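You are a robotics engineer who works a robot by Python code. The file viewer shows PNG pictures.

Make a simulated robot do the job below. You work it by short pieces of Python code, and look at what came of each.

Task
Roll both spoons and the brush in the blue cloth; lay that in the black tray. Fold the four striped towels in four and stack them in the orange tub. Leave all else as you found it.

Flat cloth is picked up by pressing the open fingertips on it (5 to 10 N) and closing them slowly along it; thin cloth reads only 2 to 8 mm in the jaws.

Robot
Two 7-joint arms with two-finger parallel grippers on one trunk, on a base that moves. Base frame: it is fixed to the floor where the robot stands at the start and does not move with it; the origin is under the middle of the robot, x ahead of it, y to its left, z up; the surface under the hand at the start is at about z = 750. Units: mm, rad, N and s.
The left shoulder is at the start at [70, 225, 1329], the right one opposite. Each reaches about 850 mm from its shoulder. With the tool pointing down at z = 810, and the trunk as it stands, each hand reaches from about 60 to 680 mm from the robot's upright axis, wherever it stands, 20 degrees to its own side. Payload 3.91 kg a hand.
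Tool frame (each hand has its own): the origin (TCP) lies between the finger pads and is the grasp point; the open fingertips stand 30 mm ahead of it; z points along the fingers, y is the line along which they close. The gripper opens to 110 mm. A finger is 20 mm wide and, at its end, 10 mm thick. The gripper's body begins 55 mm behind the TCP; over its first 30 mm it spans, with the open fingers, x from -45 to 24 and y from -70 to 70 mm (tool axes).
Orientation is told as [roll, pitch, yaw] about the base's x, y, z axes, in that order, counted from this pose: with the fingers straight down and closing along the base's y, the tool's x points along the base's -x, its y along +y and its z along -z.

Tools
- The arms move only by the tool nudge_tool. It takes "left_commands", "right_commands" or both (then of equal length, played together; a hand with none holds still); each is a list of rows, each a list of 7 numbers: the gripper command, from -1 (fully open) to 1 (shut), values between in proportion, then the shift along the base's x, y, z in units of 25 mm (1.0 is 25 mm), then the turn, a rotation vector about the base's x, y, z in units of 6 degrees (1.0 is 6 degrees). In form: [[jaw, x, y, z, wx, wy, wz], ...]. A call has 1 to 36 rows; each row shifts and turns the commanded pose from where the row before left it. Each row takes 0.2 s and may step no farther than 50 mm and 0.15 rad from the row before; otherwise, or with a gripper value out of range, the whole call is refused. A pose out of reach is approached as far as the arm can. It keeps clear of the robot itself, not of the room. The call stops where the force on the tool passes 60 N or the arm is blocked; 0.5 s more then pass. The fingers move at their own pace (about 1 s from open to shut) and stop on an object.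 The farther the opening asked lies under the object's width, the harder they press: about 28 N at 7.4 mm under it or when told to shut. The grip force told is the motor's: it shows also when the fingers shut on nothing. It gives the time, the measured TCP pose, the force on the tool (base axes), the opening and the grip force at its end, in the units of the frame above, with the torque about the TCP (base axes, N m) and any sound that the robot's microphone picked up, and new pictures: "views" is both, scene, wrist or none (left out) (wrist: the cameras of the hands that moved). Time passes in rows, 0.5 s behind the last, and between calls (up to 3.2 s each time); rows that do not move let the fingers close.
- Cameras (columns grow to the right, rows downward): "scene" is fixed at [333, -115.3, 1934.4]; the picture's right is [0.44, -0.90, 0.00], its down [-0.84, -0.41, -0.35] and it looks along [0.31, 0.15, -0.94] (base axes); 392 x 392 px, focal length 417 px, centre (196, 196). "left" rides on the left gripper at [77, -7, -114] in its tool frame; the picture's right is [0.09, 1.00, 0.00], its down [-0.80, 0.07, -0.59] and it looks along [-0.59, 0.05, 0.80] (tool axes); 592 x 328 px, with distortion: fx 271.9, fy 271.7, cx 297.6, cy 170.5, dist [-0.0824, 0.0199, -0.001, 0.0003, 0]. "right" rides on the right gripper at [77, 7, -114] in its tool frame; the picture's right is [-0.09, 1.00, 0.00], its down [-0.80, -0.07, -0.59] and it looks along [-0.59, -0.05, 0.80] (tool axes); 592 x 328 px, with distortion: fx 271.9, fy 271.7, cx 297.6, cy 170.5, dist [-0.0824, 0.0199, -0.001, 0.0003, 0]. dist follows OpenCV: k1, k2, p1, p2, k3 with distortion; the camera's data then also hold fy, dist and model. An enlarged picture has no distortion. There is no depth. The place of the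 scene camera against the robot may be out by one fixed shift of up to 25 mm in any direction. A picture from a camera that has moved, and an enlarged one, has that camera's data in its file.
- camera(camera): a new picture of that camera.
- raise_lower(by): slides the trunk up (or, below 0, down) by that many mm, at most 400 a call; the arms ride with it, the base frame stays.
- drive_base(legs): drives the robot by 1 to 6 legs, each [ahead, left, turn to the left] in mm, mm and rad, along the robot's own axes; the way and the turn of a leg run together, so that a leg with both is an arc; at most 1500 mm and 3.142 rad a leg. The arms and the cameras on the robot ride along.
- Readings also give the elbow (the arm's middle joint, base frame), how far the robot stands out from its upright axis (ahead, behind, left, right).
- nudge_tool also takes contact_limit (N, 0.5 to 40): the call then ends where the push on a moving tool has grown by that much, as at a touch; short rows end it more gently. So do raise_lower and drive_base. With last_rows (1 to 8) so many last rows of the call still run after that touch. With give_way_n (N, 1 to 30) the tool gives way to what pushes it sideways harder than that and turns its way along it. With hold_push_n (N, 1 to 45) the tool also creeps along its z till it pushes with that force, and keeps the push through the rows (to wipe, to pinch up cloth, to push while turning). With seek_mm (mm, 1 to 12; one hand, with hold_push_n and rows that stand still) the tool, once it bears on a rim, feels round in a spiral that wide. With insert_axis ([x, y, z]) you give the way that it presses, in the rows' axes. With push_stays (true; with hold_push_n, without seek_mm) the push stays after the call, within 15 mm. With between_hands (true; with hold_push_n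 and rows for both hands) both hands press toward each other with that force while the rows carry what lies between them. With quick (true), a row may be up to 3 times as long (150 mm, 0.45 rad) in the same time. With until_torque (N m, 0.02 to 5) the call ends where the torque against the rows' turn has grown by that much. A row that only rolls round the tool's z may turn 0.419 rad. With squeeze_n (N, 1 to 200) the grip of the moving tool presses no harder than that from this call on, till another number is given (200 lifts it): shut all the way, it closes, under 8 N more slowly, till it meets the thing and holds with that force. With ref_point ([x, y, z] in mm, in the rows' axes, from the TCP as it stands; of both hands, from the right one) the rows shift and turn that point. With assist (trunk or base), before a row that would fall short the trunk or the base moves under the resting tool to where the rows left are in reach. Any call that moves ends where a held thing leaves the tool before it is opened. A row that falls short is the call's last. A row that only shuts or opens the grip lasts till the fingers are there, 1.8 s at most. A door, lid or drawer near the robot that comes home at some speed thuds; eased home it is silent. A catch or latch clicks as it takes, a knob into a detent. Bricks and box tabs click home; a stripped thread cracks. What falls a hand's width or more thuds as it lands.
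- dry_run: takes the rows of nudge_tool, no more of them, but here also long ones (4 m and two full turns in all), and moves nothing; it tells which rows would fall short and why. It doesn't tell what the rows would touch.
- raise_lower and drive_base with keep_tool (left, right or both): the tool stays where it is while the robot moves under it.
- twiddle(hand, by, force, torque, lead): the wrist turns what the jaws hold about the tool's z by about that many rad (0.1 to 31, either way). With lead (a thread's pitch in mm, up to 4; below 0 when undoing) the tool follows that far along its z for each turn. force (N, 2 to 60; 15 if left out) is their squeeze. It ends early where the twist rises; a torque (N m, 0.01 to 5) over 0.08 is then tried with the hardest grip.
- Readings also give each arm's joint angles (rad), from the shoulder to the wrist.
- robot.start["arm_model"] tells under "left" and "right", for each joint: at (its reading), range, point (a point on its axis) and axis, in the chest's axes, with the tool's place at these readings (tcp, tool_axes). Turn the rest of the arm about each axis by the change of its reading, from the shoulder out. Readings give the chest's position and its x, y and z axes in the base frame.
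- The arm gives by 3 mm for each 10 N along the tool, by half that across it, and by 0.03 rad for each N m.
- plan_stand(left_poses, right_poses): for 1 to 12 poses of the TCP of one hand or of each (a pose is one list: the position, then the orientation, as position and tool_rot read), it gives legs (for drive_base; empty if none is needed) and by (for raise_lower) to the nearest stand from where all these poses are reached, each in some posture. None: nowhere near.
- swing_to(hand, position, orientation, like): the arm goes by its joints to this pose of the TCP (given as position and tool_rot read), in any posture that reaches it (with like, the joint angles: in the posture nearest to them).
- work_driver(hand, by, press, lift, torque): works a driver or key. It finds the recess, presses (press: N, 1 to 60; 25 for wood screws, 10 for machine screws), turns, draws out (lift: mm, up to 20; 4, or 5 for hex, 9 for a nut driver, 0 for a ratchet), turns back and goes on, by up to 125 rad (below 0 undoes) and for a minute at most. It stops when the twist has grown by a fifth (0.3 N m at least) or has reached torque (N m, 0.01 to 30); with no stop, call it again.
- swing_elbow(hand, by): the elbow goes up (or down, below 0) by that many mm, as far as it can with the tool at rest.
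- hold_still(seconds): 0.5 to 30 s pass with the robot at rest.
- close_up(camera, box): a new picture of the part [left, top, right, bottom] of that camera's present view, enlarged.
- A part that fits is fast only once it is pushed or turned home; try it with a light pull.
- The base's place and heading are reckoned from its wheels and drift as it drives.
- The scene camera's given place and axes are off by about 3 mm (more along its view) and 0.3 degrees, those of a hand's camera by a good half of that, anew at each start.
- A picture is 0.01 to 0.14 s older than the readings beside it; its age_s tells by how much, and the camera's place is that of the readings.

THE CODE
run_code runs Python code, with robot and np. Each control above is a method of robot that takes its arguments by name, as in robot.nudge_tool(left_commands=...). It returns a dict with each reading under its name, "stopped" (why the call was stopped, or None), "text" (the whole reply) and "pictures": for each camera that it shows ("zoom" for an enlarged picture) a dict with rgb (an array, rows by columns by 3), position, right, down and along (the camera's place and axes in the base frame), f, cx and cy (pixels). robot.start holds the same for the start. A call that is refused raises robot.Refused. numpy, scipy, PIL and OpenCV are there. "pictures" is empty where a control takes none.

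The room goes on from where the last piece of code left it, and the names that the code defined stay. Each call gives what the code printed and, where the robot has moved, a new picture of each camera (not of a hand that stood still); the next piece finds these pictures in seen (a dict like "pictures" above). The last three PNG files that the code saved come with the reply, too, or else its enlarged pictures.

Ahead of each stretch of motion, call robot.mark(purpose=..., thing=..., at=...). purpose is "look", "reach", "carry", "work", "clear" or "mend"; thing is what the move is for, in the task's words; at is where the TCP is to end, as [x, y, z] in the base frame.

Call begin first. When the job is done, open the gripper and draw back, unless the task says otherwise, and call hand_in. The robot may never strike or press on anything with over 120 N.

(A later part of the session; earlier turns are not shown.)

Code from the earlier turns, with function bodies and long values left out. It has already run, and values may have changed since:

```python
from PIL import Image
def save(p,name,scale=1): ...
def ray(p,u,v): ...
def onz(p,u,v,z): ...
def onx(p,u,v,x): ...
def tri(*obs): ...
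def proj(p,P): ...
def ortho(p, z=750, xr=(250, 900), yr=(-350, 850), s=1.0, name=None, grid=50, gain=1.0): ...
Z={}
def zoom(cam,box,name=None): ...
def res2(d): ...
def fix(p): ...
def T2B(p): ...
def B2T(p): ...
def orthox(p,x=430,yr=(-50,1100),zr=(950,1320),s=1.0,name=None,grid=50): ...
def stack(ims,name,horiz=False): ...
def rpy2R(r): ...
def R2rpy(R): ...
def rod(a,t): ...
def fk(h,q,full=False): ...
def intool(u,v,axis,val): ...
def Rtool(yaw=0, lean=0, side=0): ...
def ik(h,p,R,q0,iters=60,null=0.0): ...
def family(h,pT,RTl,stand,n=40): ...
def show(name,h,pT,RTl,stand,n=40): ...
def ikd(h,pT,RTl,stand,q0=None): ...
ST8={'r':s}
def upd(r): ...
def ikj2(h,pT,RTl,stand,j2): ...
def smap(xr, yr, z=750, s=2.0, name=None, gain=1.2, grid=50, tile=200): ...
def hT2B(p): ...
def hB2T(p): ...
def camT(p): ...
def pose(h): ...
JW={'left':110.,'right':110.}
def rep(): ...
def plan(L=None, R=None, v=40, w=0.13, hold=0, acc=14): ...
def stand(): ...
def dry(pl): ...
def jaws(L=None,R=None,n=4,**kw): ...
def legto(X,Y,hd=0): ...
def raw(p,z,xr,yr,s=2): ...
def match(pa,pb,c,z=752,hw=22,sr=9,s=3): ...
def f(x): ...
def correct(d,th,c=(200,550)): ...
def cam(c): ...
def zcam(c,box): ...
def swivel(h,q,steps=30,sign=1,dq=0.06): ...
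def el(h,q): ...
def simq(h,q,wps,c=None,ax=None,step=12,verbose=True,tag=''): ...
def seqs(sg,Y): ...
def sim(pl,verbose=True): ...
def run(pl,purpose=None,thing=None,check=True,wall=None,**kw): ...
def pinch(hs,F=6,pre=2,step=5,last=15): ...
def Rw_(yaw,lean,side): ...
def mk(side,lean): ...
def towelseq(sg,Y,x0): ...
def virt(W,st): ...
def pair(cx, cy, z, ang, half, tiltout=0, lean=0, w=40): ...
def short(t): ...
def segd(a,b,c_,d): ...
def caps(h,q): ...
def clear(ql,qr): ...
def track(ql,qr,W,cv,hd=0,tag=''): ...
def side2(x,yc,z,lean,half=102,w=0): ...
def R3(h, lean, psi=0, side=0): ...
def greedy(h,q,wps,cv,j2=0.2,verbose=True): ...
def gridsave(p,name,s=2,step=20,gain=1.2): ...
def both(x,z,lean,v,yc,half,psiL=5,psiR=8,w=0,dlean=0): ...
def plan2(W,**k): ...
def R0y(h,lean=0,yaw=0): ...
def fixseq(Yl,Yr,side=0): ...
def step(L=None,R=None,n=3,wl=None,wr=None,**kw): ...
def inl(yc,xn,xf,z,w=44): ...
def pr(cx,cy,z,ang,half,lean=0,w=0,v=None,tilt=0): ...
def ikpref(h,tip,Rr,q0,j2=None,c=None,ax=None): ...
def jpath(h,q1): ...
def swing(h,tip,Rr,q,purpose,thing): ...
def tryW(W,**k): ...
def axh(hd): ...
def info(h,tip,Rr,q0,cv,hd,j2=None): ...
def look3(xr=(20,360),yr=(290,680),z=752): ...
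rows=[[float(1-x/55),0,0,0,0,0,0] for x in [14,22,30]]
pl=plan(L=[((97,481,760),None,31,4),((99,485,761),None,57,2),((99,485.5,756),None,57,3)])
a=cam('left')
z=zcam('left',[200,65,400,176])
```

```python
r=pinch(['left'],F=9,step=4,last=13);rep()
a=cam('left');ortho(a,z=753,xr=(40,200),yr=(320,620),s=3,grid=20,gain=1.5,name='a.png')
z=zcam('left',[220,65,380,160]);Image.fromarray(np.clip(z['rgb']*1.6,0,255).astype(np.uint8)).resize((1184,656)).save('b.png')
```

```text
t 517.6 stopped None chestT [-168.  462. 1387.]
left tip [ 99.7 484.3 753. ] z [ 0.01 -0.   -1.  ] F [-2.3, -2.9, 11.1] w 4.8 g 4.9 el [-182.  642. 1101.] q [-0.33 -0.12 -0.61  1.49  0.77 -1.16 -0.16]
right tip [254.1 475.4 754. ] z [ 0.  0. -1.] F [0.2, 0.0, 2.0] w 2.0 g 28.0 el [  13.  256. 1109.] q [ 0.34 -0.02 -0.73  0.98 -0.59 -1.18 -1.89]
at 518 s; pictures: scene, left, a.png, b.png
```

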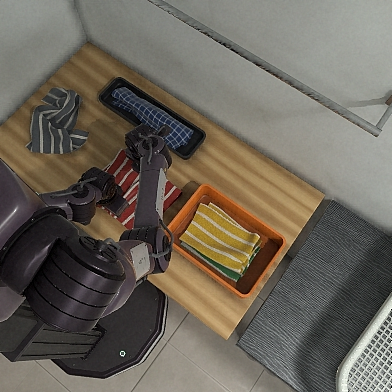

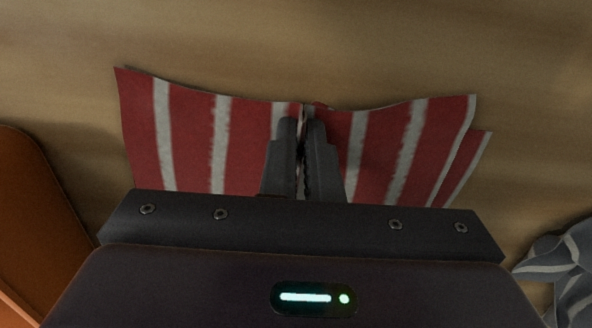

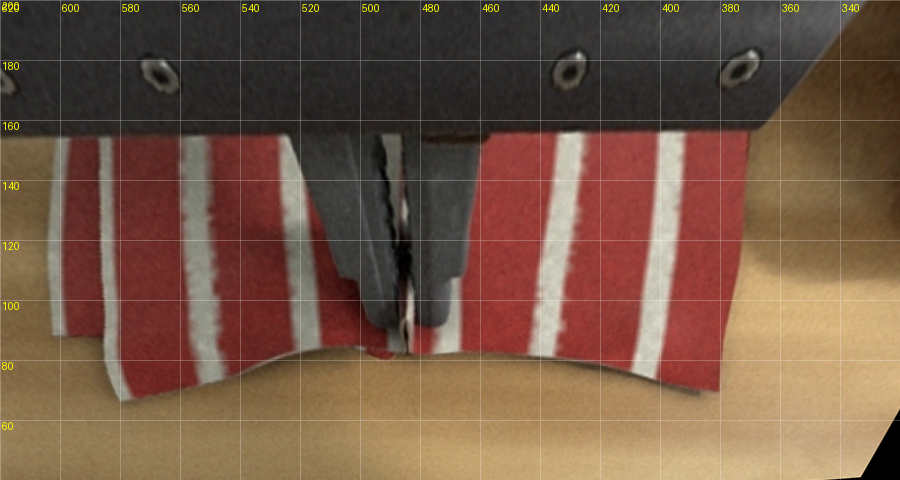

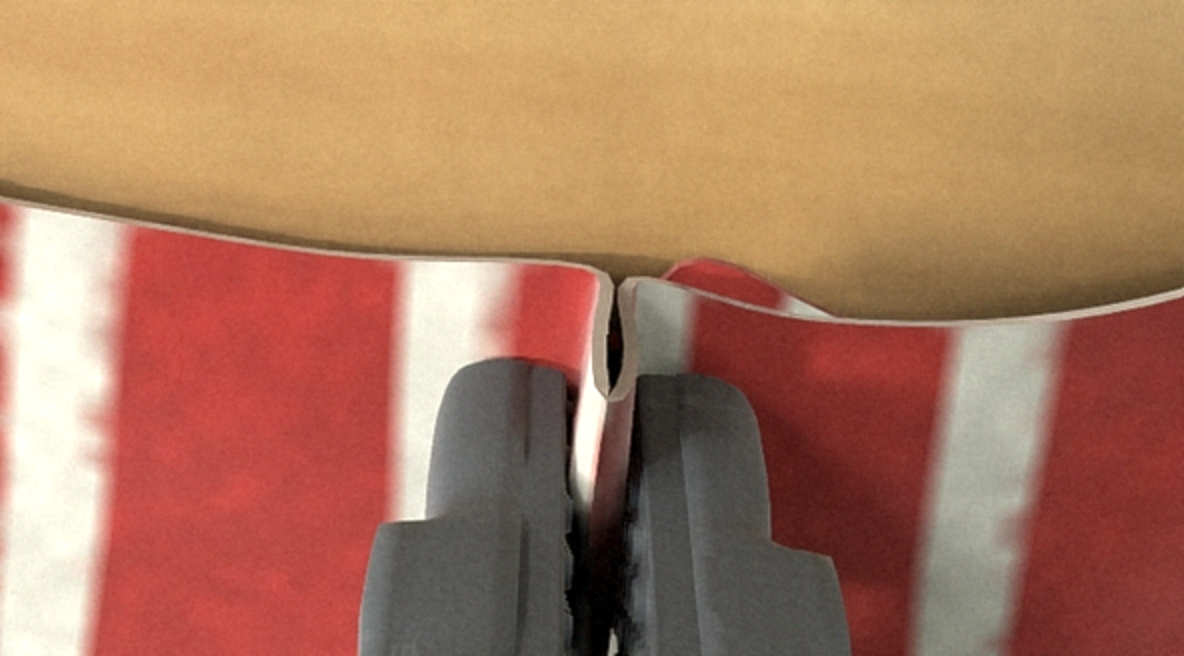

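```python
pl=plan(L=[((99.5,484,759),None,0,1.5),((99,482,790),None,0,10),((99,478,845),None,0,18)],R=[((254.5,475.5,759),None,0,1.5),((254.5,476,790),None,0,10),((255,476,845),None,0,18)])
r=run(pl,'work','red striped towel');rep()
a=cam('left');b=cam('right')
Image.fromarray(np.vstack([a['rgb'],b['rgb']])).resize((1184,1312)).save('b.png')
```

```text
t 520.4 stopped None chestT [-167.  463. 1387.]
left tip [ 97.9 479.9 840.7] z [ 0.  0. -1.] F [-0.9, 0.8, 1.0] w 4.4 g 4.6 el [-127.  712. 1088.] q [-0.13  0.14 -1.02  1.74  1.18 -1.52 -0.15]
right tip [255.1 475.8 844.4] z [ 0.  0. -1.] F [-1.0, -1.1, 1.0] w 2.0 g 28.0 el [ -17.  268. 1100.] q [ 0.22 -0.07 -0.5   1.31 -0.83 -1.51 -1.82]
at 520 s; pictures: scene, right, left, b.png
```

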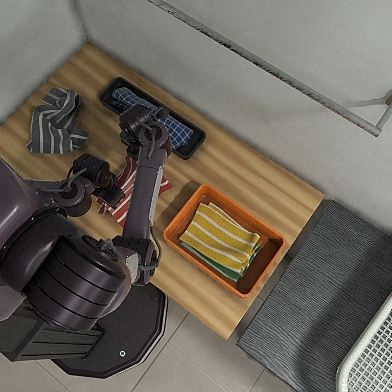

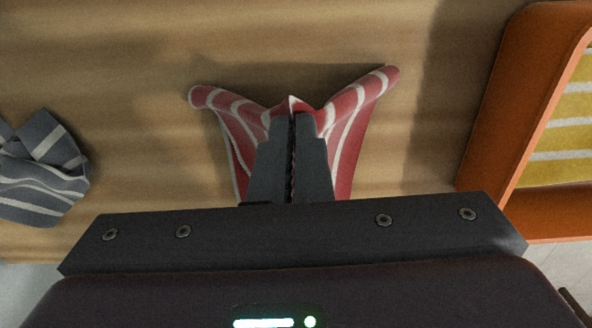

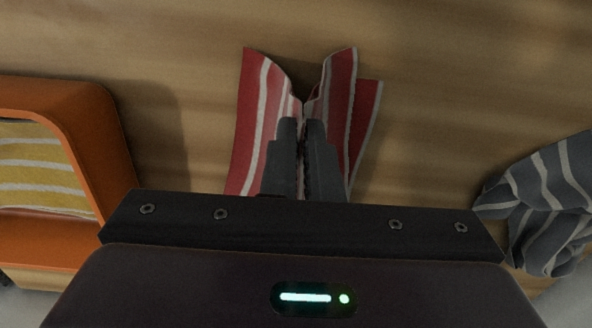

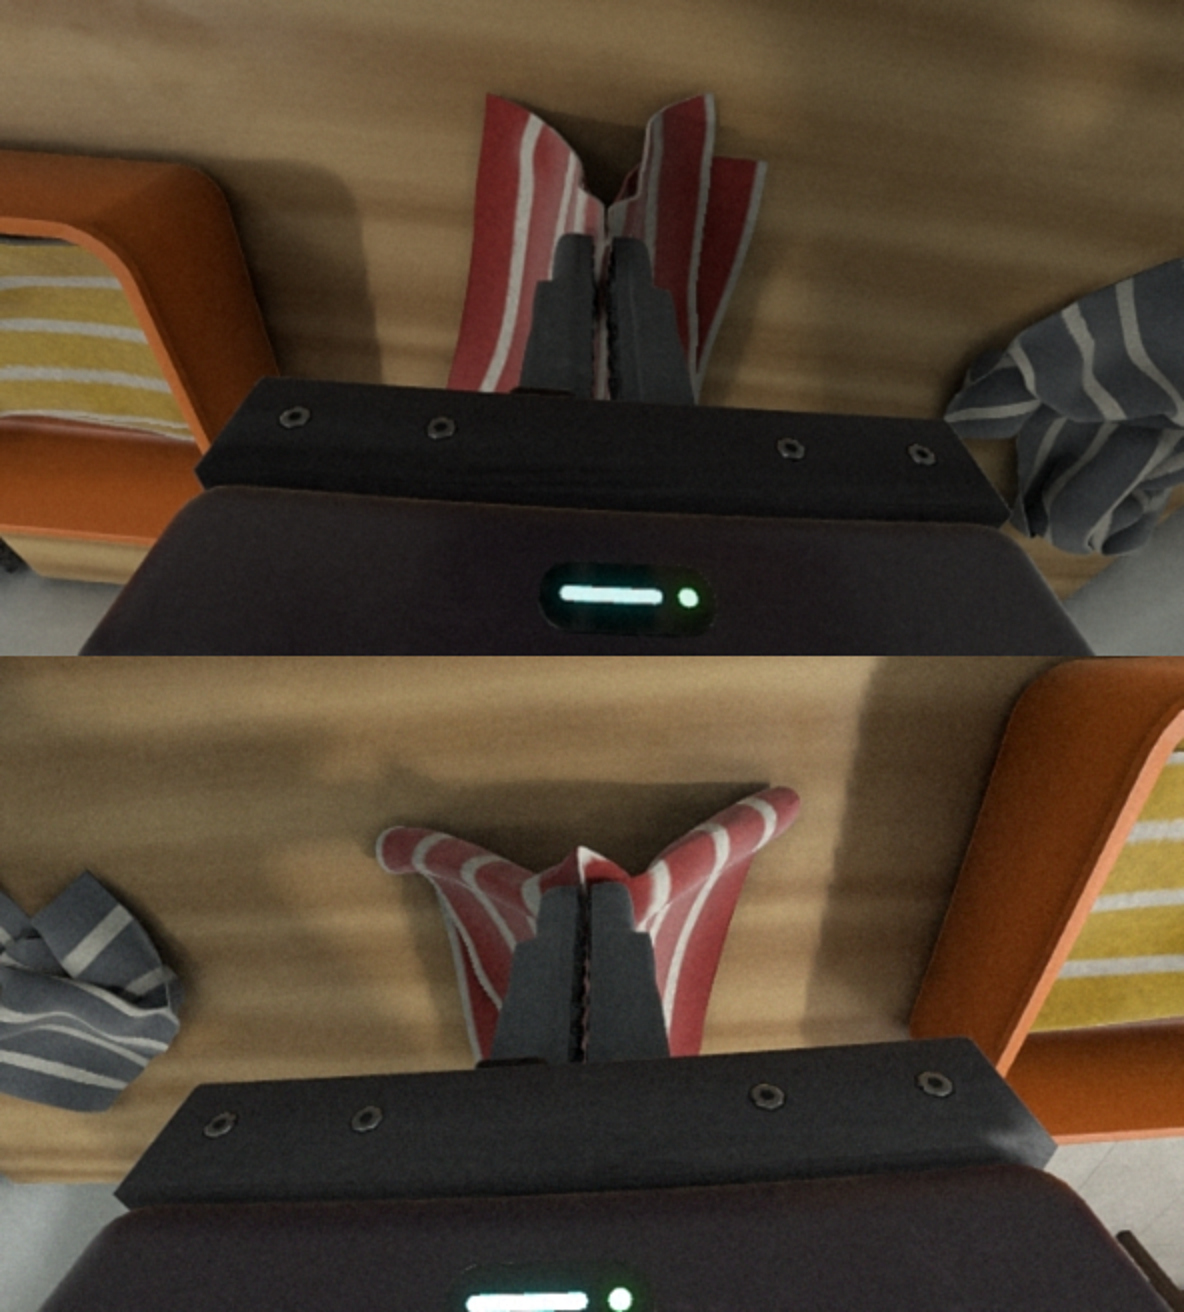

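```python
hf=77;yc=472
W=[pr(181,yc+3,875,86,hf,1,0,25,4),pr(200,yc,932,68,hf,7,0,35,10),pr(232,yc-4,968,45,hf,15,0,30,12)]
pl=tryW(W,w=0.11)
r=run(pl,'carry','red striped towel');rep()
leg=legto(-172,165);print(leg)
robot.mark(purpose='carry',thing='red striped towel',at=hT2B([285,115,995]).round().tolist())
r=upd(robot.drive_base(legs=[leg]));rep()
a=cam('left');b=cam('right')
IA=ortho(a,z=825,xr=(60,360),yr=(-20,350),s=1.8,grid=20);IB=ortho(b,z=825,xr=(60,360),yr=(-20,350),s=1.8,grid=20)
Image.fromarray(np.hstack([np.array(IA),np.array(IB)])).save('a.png')
```

```text
left rows 13 maxerr 0.4 margin 0.24 elbowY 709.0 825.0 elbowZmin 1088.0 qend [ 0.36  0.54 -1.38  2.13  1.   -1.71 -0.35]
right rows 13 maxerr 0.4 margin 0.0 elbowY 269.0 354.0 elbowZmin 1101.0 qend [ 0.03 -0.4   0.04  1.78 -0.35 -1.78 -2.03]
   every row is in reach
t 527.2 stopped None chestT [-166.  462. 1386.]
left tip [177.3 522.6 967.7] z [ 0.32  0.04 -0.95] F [0.4, 0.3, -0.8] w 4.4 g 4.5 el [ -74.  821. 1118.] q [ 0.05  0.52 -0.98  2.2   0.2  -1.66  0.1 ]
right tip [286.9 413.3 968.3] z [ 0.03  0.32 -0.95] F [-1.7, 0.0, 0.0] w 2.0 g 27.8 el [ 132.   73. 1289.] q [ 1.17  0.64 -1.5   1.7  -1.13 -0.18  0.18]
[-3.194463534063112, -296.3162698316223, -0.004240888467381937]
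t 529.9 stopped None chestT [-168.  161. 1386.]
left tip [174.7 219.1 968. ] z [ 0.32  0.04 -0.95] F [0.5, 0.5, -0.2] w 4.4 g 4.4 el [ -74.  521. 1118.] q [ 0.06  0.52 -0.99  2.2   0.2  -1.66  0.1 ]
right tip [284.5 109.8 968.3] z [ 0.03  0.32 -0.95] F [-0.3, 0.1, 1.9] w 2.0 g 27.8 el [ 128. -229. 1289.] q [ 1.17  0.64 -1.5   1.7  -1.13 -0.18  0.18]
at 531 s; pictures: scene, right, left, a.png
```

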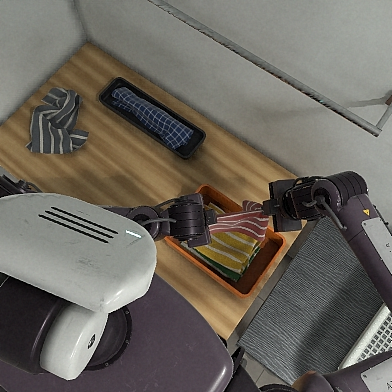

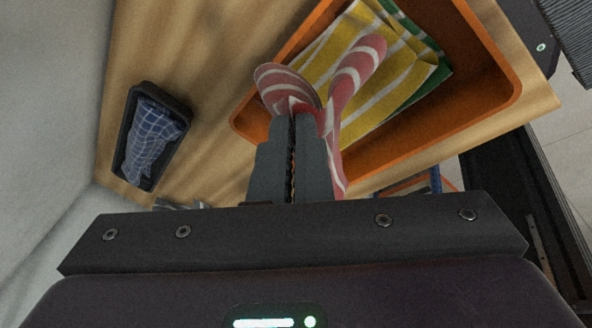

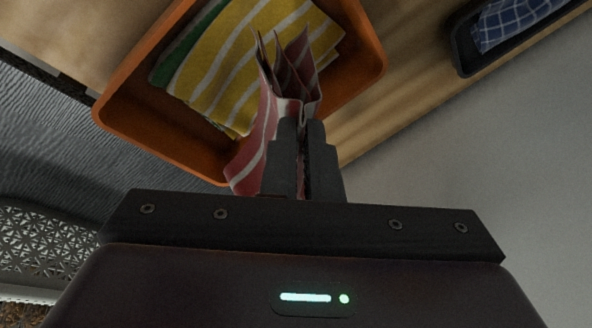

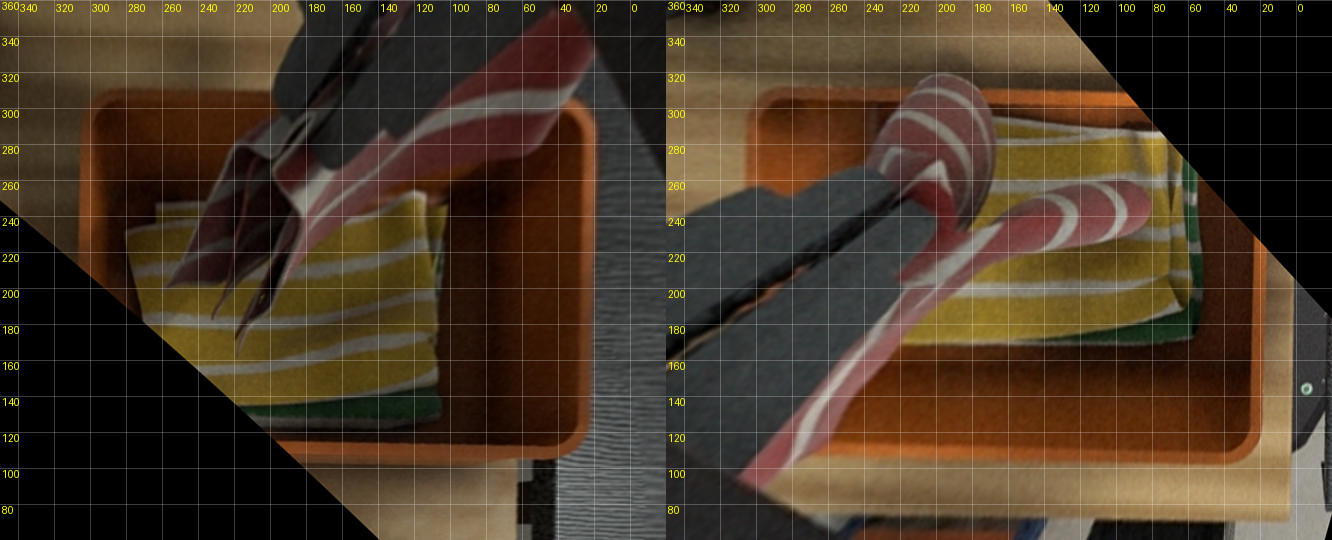

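```python
yc=170
W=[pr(290,yc,965,17,hf,18,0,35,10),pr(352,yc,950,0,hf,16,0,30,7),pr(350,yc,915,0,hf,15,0,20,5)]
pl=tryW(W,w=0.11)
r=run(pl,'carry','red striped towel');rep()
a=cam('left');b=cam('right')
Image.fromarray(np.vstack([a['rgb'],b['rgb']])).resize((1184,1312)).save('b.png')
```

```text
left rows 13 maxerr 0.4 margin 0.33 elbowY 364.0 516.0 elbowZmin 1086.0 qend [ 0.12 -0.02 -0.26  1.61 -0.23 -1.45 -1.06]
right rows 13 maxerr 0.3 margin 0.33 elbowY -238.0 -184.0 elbowZmin 1257.0 qend [ 1.08  0.47 -1.5   1.45 -1.09 -0.55  0.81]
   every row is in reach
t 534.2 stopped None chestT [-167.  162. 1386.]
left tip [349.4 247.8 914.8] z [ 0.26 -0.08 -0.96] F [0.2, 0.2, 0.0] w 4.4 g 4.8 el [ -51.  379. 1090.] q [ 0.1  -0.01 -0.26  1.63 -0.25 -1.45 -1.04]
right tip [350.   93.6 914.9] z [ 0.26  0.08 -0.96] F [-1.5, -0.8, 0.3] w 2.0 g 28.1 el [ 137. -185. 1254.] q [ 1.06  0.48 -1.48  1.48 -1.1  -0.58  0.81]
at 534 s; pictures: scene, right, left, b.png
```

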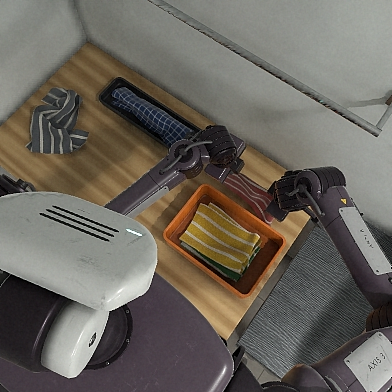

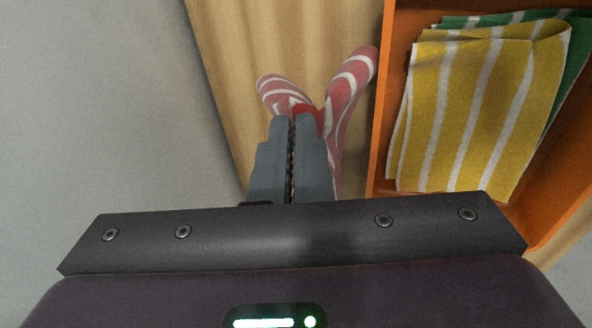

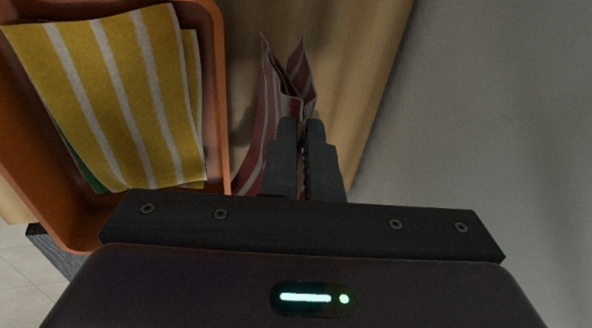

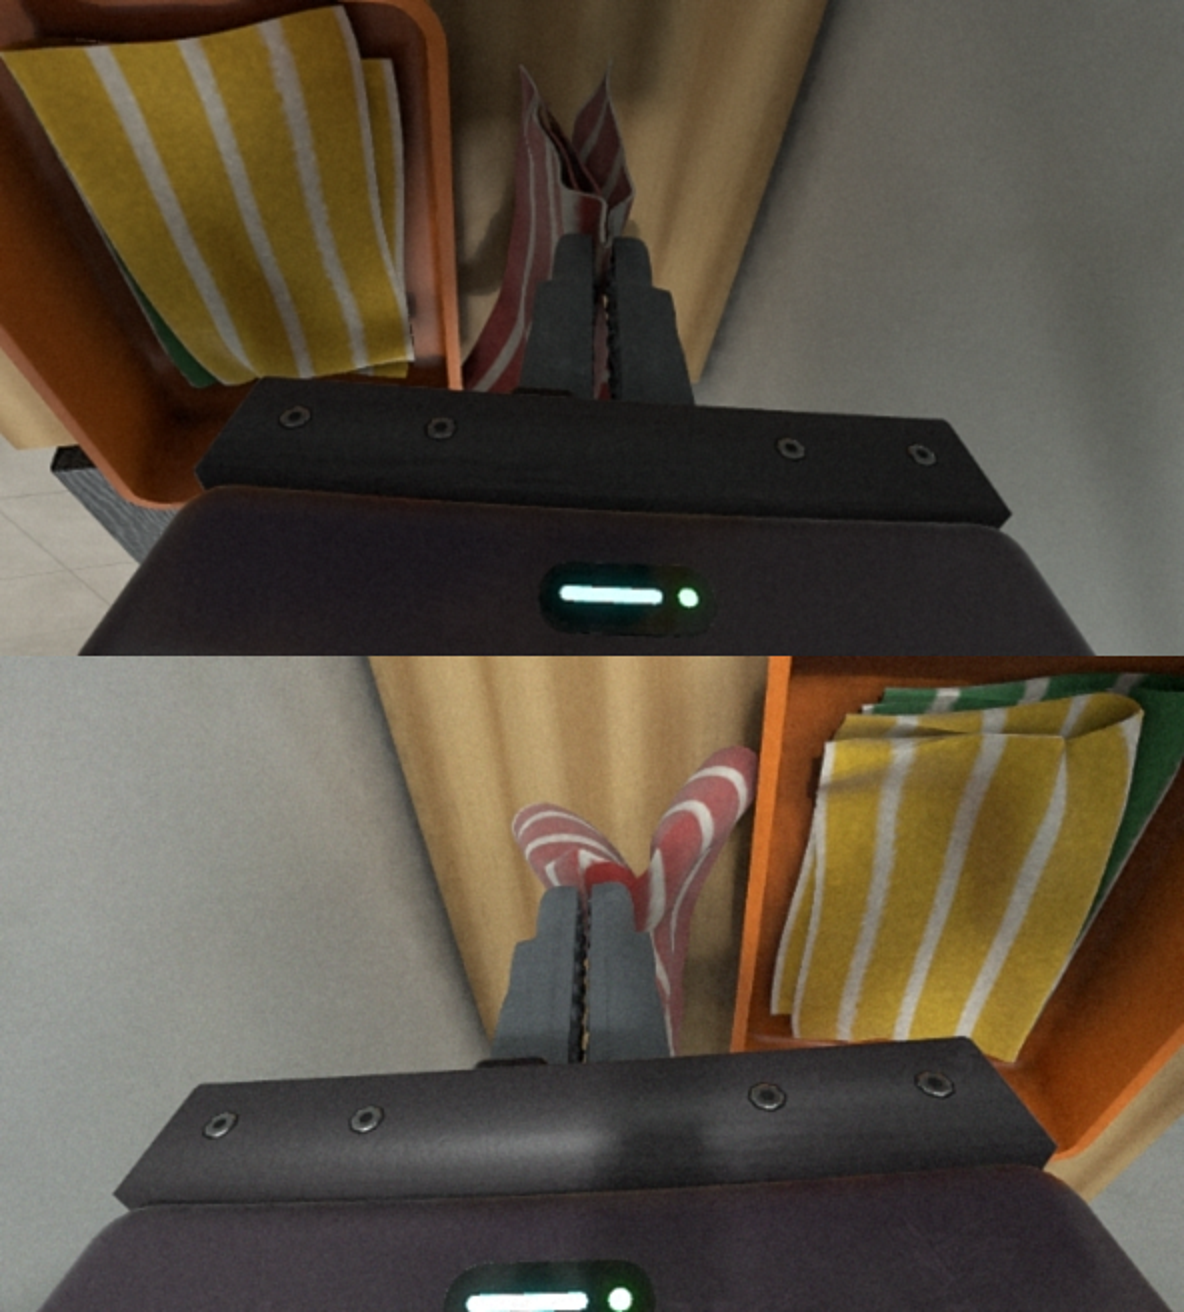

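```python
yc=172
W=[pr(338,yc,897,0,hf,14,0,15,4),pr(290,yc,872,0,hf,13,0,18,3),pr(241,yc,845,0,hf,13,0,18,3),pr(197,yc,813,0,hf,14,0,15,2),pr(174,yc,795,0,hf+1,15,0,12,1)]
pl=tryW(W,w=0.11)
r=run(pl,'carry','red striped towel');rep()
a=cam('left');b=cam('right')
Image.fromarray(np.vstack([a['rgb'],b['rgb']])).resize((1184,1312)).save('b.png')
smap((90,330),(0,330),z=775,s=2.7,name='a.png',grid=20)
```

```text
left rows 15 maxerr 0.3 margin 0.39 elbowY 377.0 486.0 elbowZmin 1087.0 qend [-0.2   0.38 -0.72  1.75  0.07 -1.15 -0.83]
right rows 15 maxerr 0.3 margin 0.37 elbowY -199.0 -179.0 elbowZmin 1196.0 qend [ 0.8   0.52 -1.77  1.67 -0.73 -0.9   0.81]
   every row is in reach
t 538.0 stopped None chestT [-168.  162. 1386.]
left tip [174.1 250.8 795. ] z [ 0.25 -0.02 -0.97] F [-0.5, 1.2, 0.1] w 4.4 g 4.5 el [-144.  485. 1105.] q [-0.21  0.38 -0.71  1.76  0.08 -1.15 -0.84]
right tip [173.4  94.6 795.3] z [ 0.26  0.01 -0.97] F [-1.4, -1.6, 1.0] w 2.0 g 28.0 el [  89. -196. 1197.] q [ 0.81  0.52 -1.78  1.67 -0.75 -0.9   0.83]
at 538 s; pictures: scene, right, left, b.png, a.png
```

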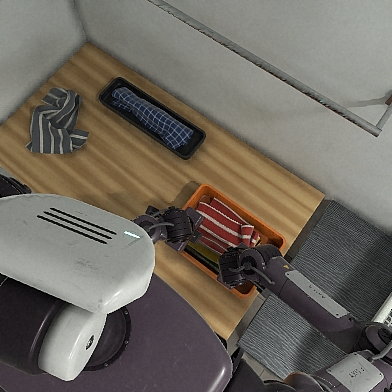

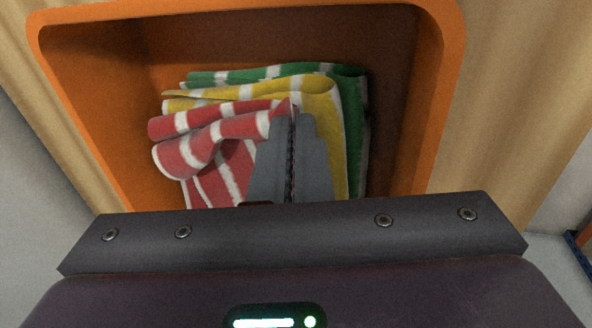

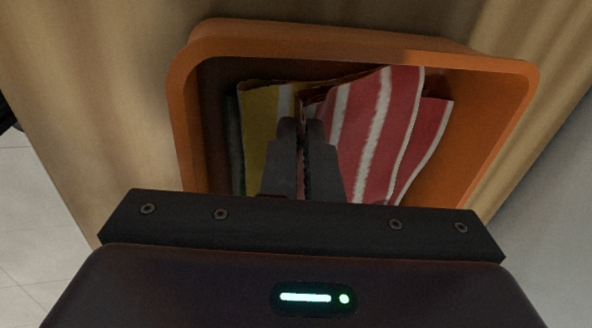

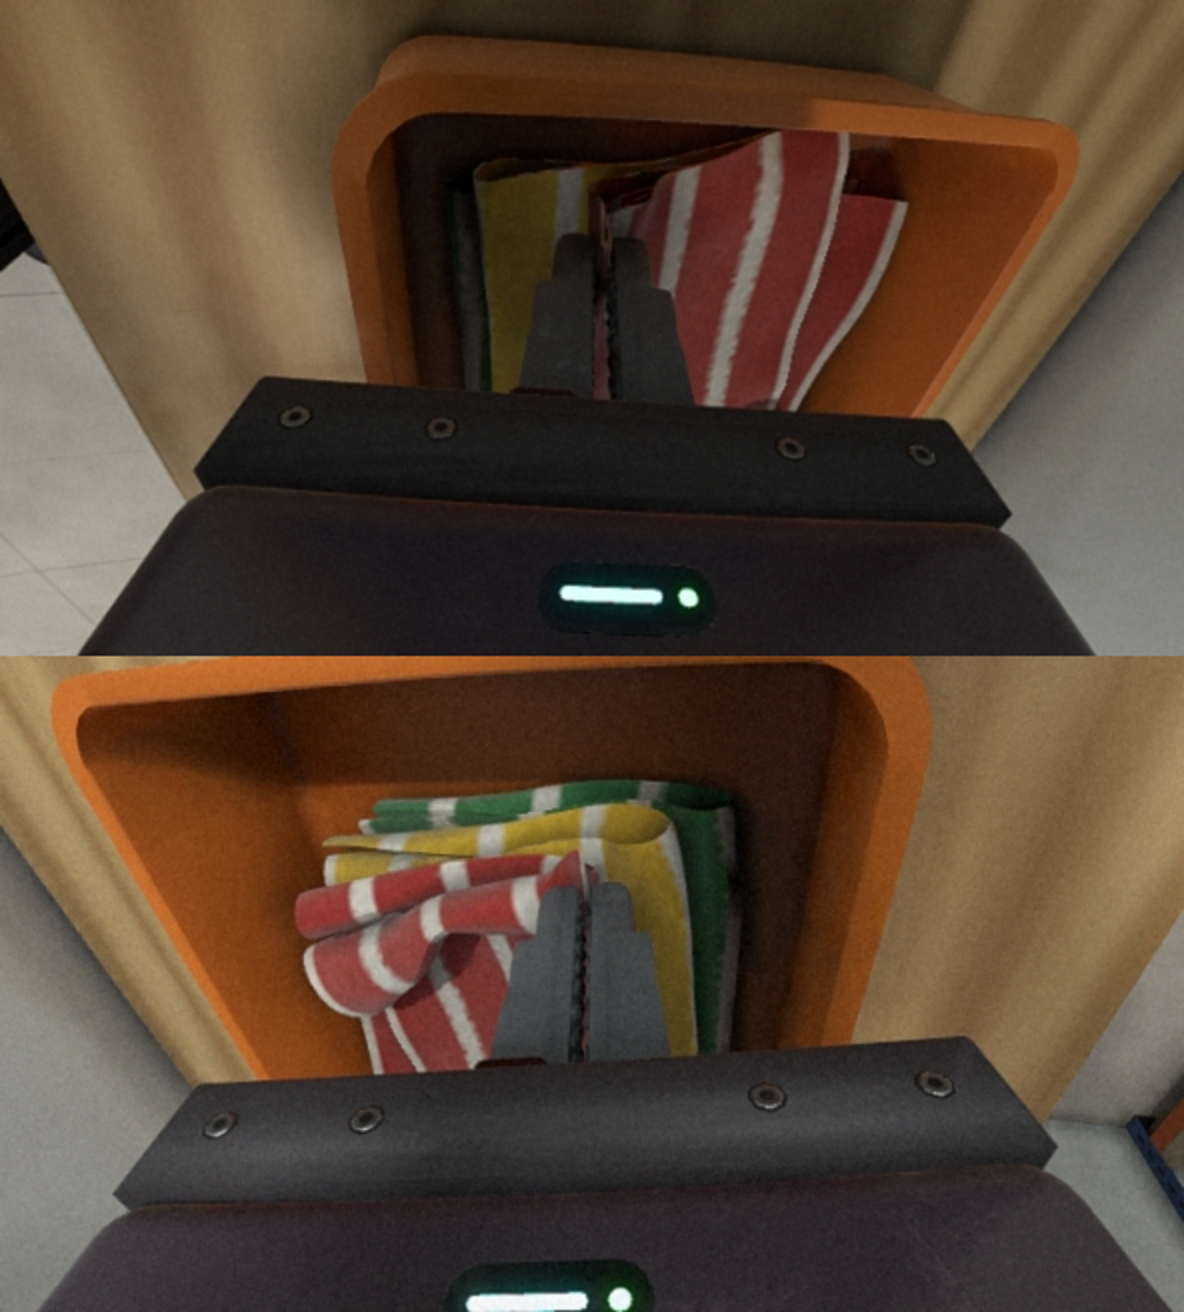

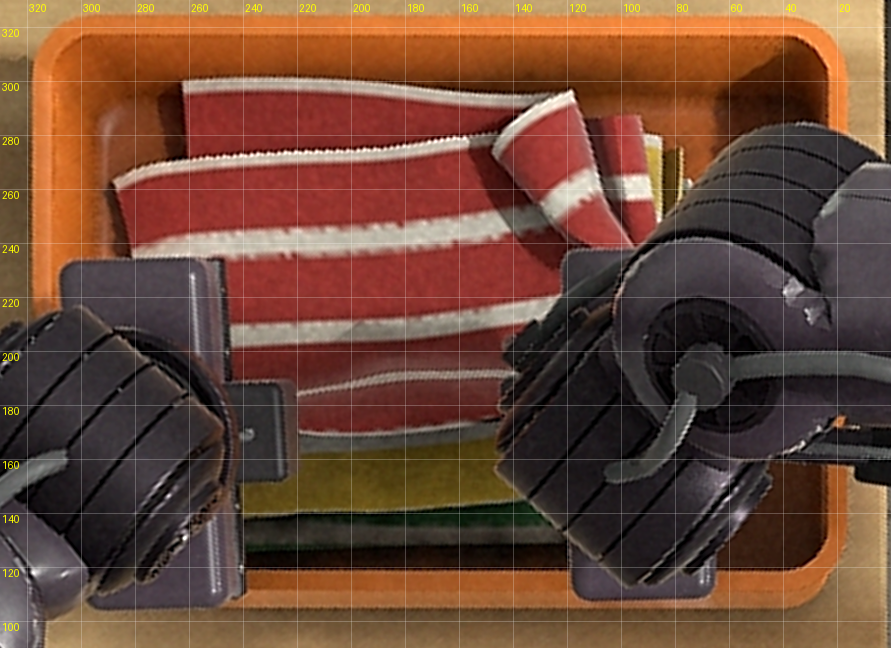

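```python
W=[pr(160,172,784,0,hf+1,15,0,8,0)]
r=run(plan2(W,w=0.11),'carry','red striped towel')
robot.mark(purpose='clear',thing='red striped towel',at=hT2B([150,172,880]).round().tolist())
jaws(28,28,n=4)
W=[pr(156,172,802,0,hf+1,15,30,8,0),pr(150,172,860,0,hf+6,15,30,22,0)]
r=run(plan2(W,w=0.11),'clear','red striped towel');rep()
a=cam('left');b=cam('right')
Image.fromarray(np.vstack([a['rgb'],b['rgb']])).resize((1184,1312)).save('b.png')
smap((90,330),(0,330),z=778,s=2.7,name='a.png',grid=20)
Z['tb']=zcam('right',[150,40,370,200]);gridsave(Z['tb'],'c.png');Z['ts']=ST8['zs']
```

```text
t 542.7 stopped None chestT [-169.  162. 1386.]
left tip [149.8 254.8 860.1] z [ 0.26  0.   -0.97] F [-0.1, -1.0, -0.5] w 30.4 g 0.1 el [-149.  520. 1121.] q [-0.24  0.5  -0.78  2.01  0.17 -1.32 -0.83]
right tip [150.3  89.2 860.7] z [ 0.26 -0.   -0.97] F [-2.1, -0.9, 1.3] w 28.0 g 0.0 el [  79. -211. 1199.] q [ 0.78  0.58 -1.62  1.9  -1.1  -1.02  1.08]
at 543 s; pictures: scene, right, left, b.png, a.png, c.png
```

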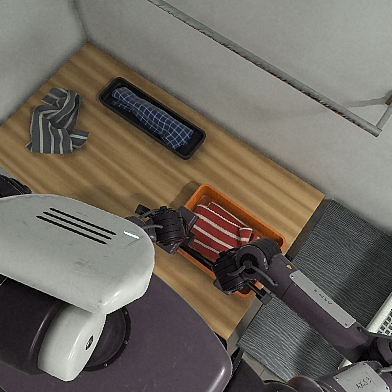

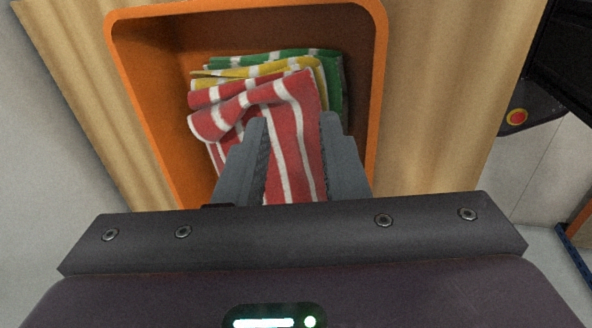

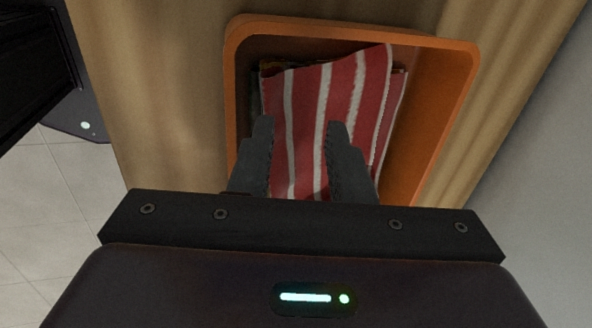

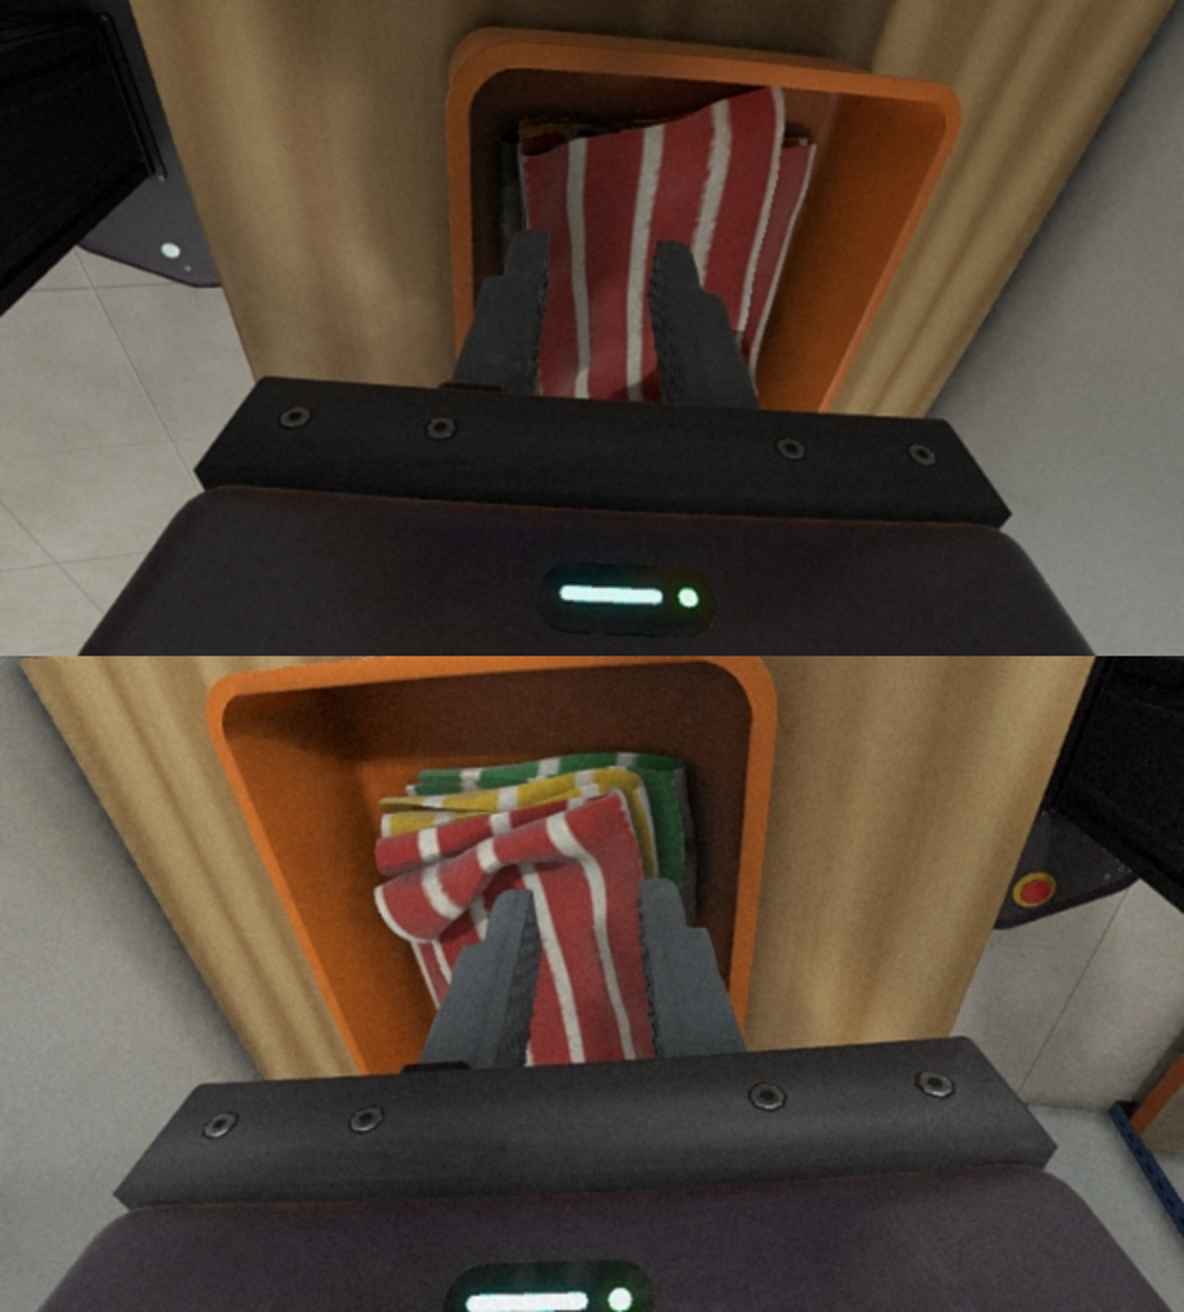

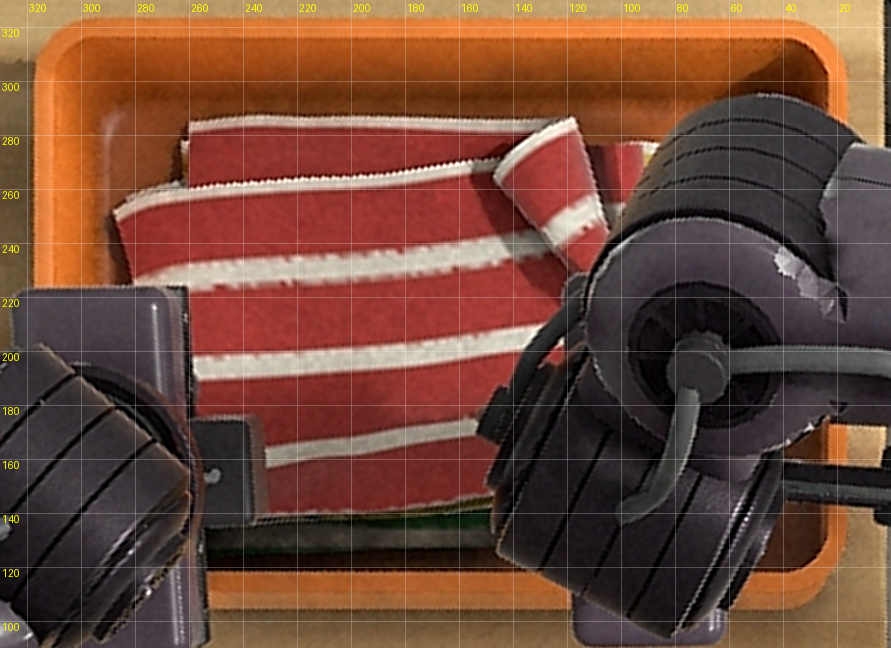

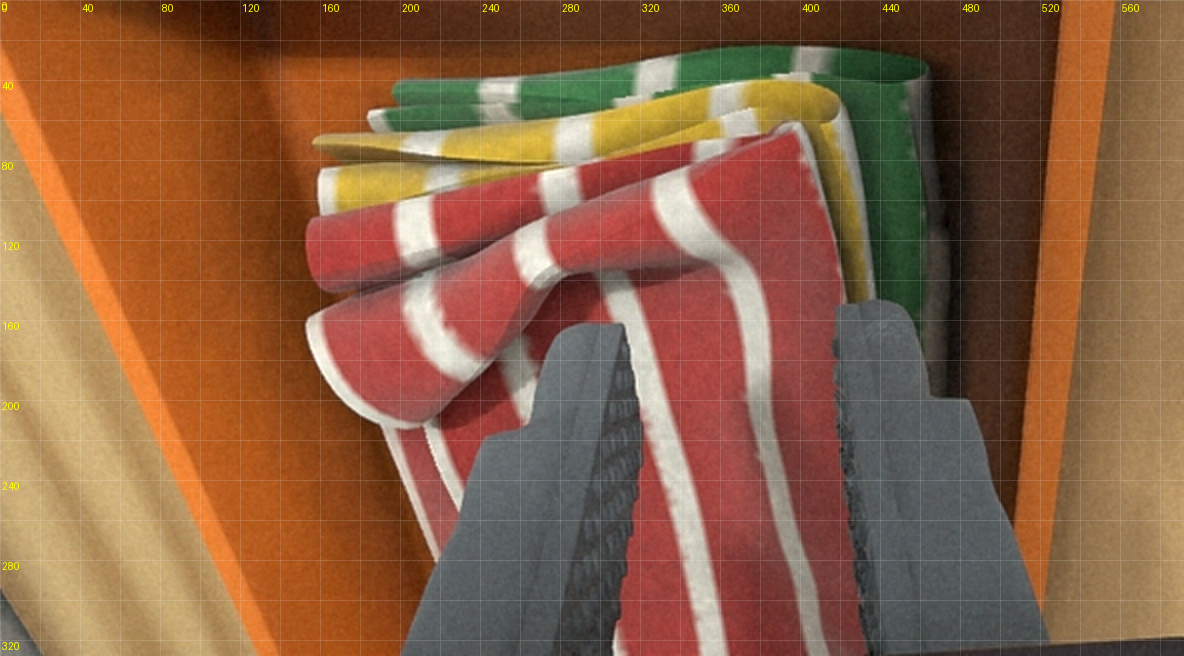

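```python
ts=Z['ts'];tb=Z['tb']
for (X,Y),(u,v) in (((283,118),(154,160)),((264,147),(205,213)),((277,93),(156,110)),((240,136),(240,183))):
    uv=proj(ts,np.array([[X,Y,778.]]))[0];print(tri((ts,*uv),(tb,u,v)))
smap((50,370),(680,970),z=755,s=3.2,name='a.png',grid=20,gain=1.5)
p=zcam('scene',[20,80,95,160]);Image.fromarray(np.clip(p['rgb']*1.4,0,255).astype(np.uint8)).resize((980,980),Image.LANCZOS).save('b.png');Z['grey_s']=p
print(type(Z['grey0']))
```

```text
(array([278.8, 115.5, 795.4]), [1.8, 1.8])
(array([260.6, 144.5, 794.2]), [1.6, 1.6])
(array([273.9,  92.1, 789.3]), [0.5, 0.5])
(array([241.5, 133.5, 782.9]), [3.4, 3.4])
<class 'dict'>
at 543 s; pictures: a.png, b.png
```

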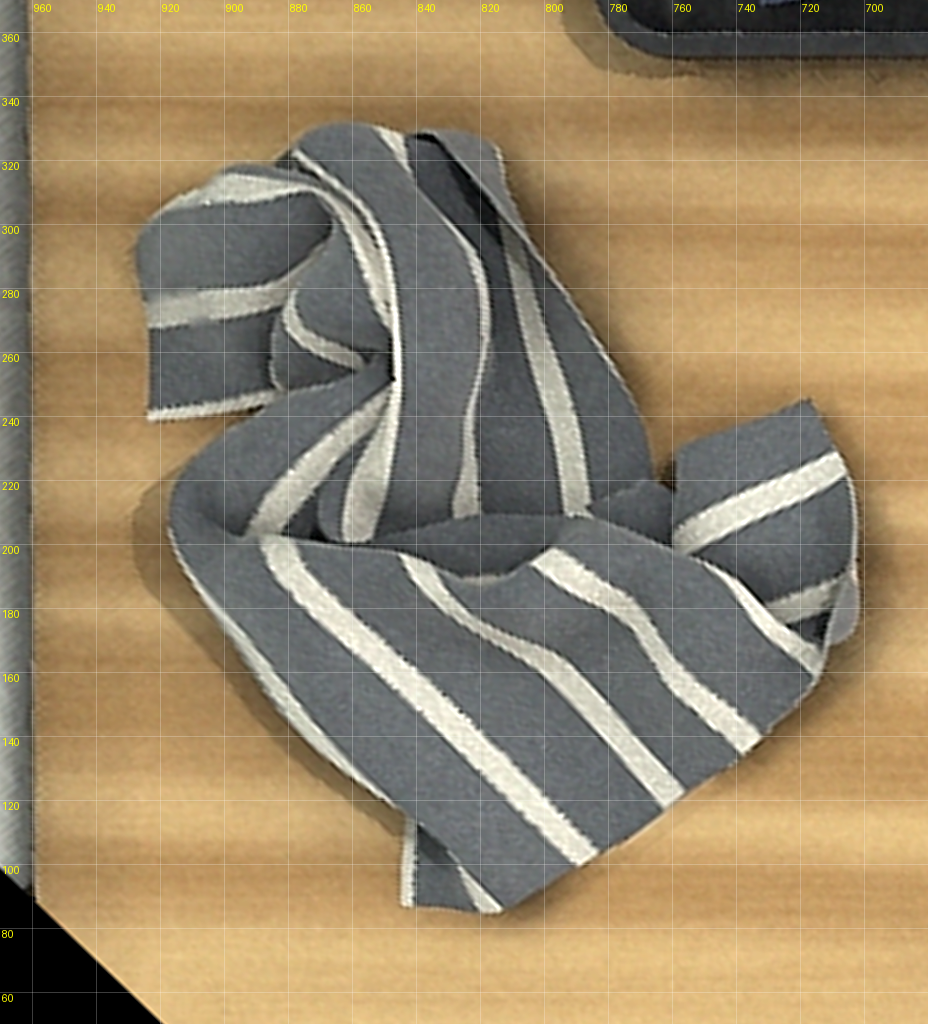

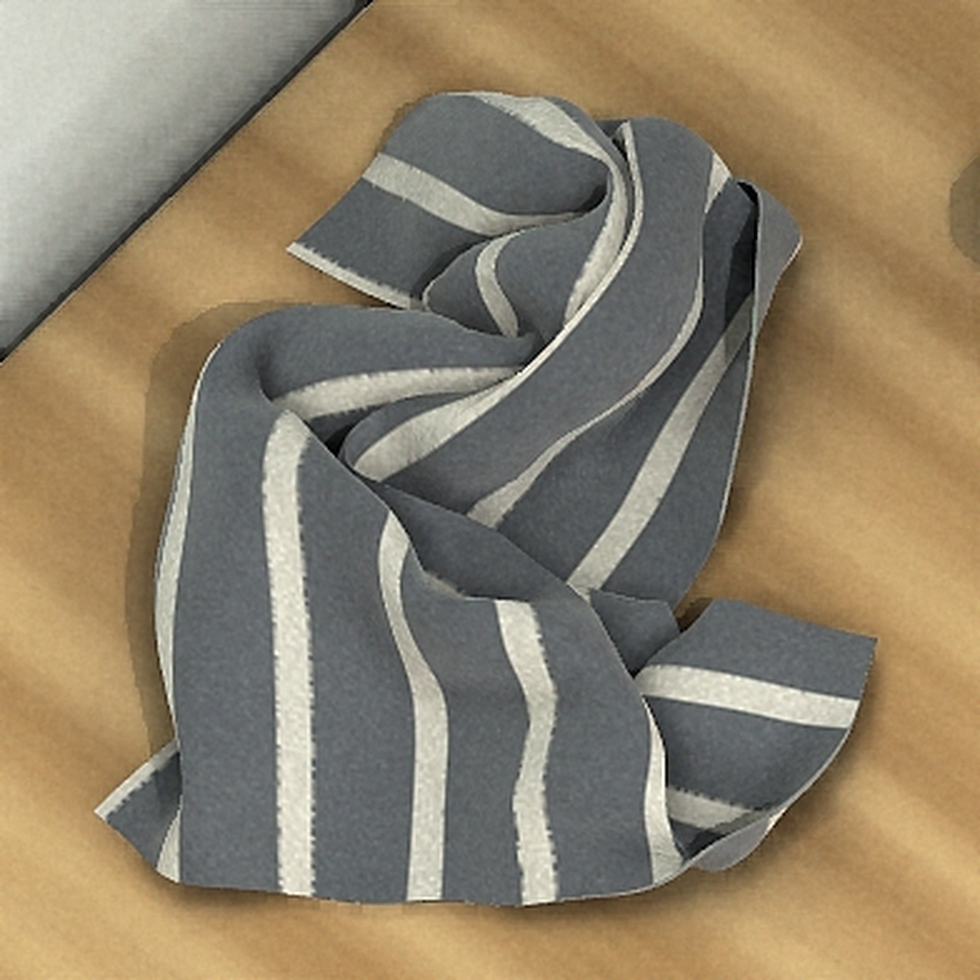

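```python
qL0=[0,0.1,-0.5,1.5,0.2,-1.1,-1.1];qR0=[0.3,0.1,-0.6,1.1,-0.6,-1.2,-1.8]
for cv,hd in (((-185,590,1387),15),((-185,590,1387),25),((-220,585,1387),20),((-185,560,1387),30)):
    print(cv,hd)
    for yaw in (-90,-75):
        print('  ',info('left',(108,826,753),Rtool(yaw,0),qL0,cv,hd,0.05)[1])
    print('  ',info('right',(222,736,753),Rtool(202,0),qR0,cv,hd,0.1)[1])
    print('  ',info('right',(170,630,790),Rtool(125,0),qR0,cv,hd,0.1)[1])
```

```text
(-185, 590, 1387) 15
   left err 0.00 mg 0.46 el [-233.  823. 1091.] wr [108. 826. 973.] camY 921 q [-0.24  0.06 -0.25  1.53  0.02 -1.29 -1.59]
   left err 0.00 mg 0.45 el [-233.  822. 1091.] wr [108. 826. 973.] camY 918 q [-0.24  0.05 -0.25  1.53  0.03 -1.29 -1.35]
   right err 0.00 mg 0.33 el [  88.  469. 1141.] wr [222. 736. 973.] camY 772 q [ 0.55 -0.07 -0.95  0.74 -0.8  -0.99 -1.67]
   right err 0.00 mg 0.49 el [ -66.  371. 1087.] wr [ 170.  630. 1010.] camY 552 q [-0.08  0.09 -0.52  1.53 -0.25 -1.41 -1.15]
(-185, 590, 1387) 25
   left err 0.00 mg 0.46 el [-234.  825. 1087.] wr [108. 826. 973.] camY 921 q [-0.1   0.05 -0.42  1.41 -0.04 -1.3  -1.54]
   left err 0.00 mg 0.45 el [-234.  823. 1087.] wr [108. 826. 973.] camY 918 q [-0.1   0.05 -0.42  1.41 -0.02 -1.3  -1.3 ]
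   right err 0.00 mg 0.49 el [  87.  453. 1114.] wr [222. 736. 973.] camY 772 q [ 0.37  0.09 -0.71  1.   -0.76 -1.12 -1.72]
   right err 0.00 mg 0.50 el [ -67.  371. 1092.] wr [ 170.  630. 1010.] camY 552 q [-0.23  0.1  -0.37  1.65 -0.06 -1.4  -1.3 ]
(-220, 585, 1387) 20
   left err 0.00 mg 0.45 el [-234.  829. 1087.] wr [108. 826. 973.] camY 921 q [-0.05  0.05 -0.34  1.36 -0.13 -1.3  -1.45]
   left err 0.00 mg 0.45 el [-234.  828. 1087.] wr [108. 826. 973.] camY 918 q [-0.05  0.05 -0.34  1.36 -0.11 -1.3  -1.21]
   right err 0.00 mg 0.38 el [  80.  480. 1149.] wr [222. 736. 973.] camY 772 q [ 0.6  -0.03 -0.89  0.68 -0.81 -0.94 -1.67]
   right err 0.00 mg 0.49 el [ -72.  380. 1088.] wr [ 170.  630. 1010.] camY 552 q [-0.05  0.09 -0.38  1.49 -0.38 -1.4  -1.07]
(-185, 560, 1387) 30
   left err 0.00 mg 0.45 el [-232.  801. 1087.] wr [108. 826. 973.] camY 921 q [-0.02  0.05 -0.43  1.34 -0.16 -1.3  -1.51]
   left err 0.00 mg 0.45 el [-232.  800. 1087.] wr [108. 826. 973.] camY 918 q [-0.02  0.05 -0.43  1.34 -0.14 -1.3  -1.27]
   right err 0.00 mg 0.49 el [  99.  447. 1114.] wr [222. 736. 973.] camY 772 q [ 0.37  0.09 -0.67  0.98 -0.75 -1.12 -1.69]
   right err 0.00 mg 0.50 el [ -47.  354. 1092.] wr [ 170.  630. 1010.] camY 552 q [-0.23  0.1  -0.36  1.64 -0.08 -1.4  -1.21]
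at 543 s; pictures: none, as the robot has not moved
```

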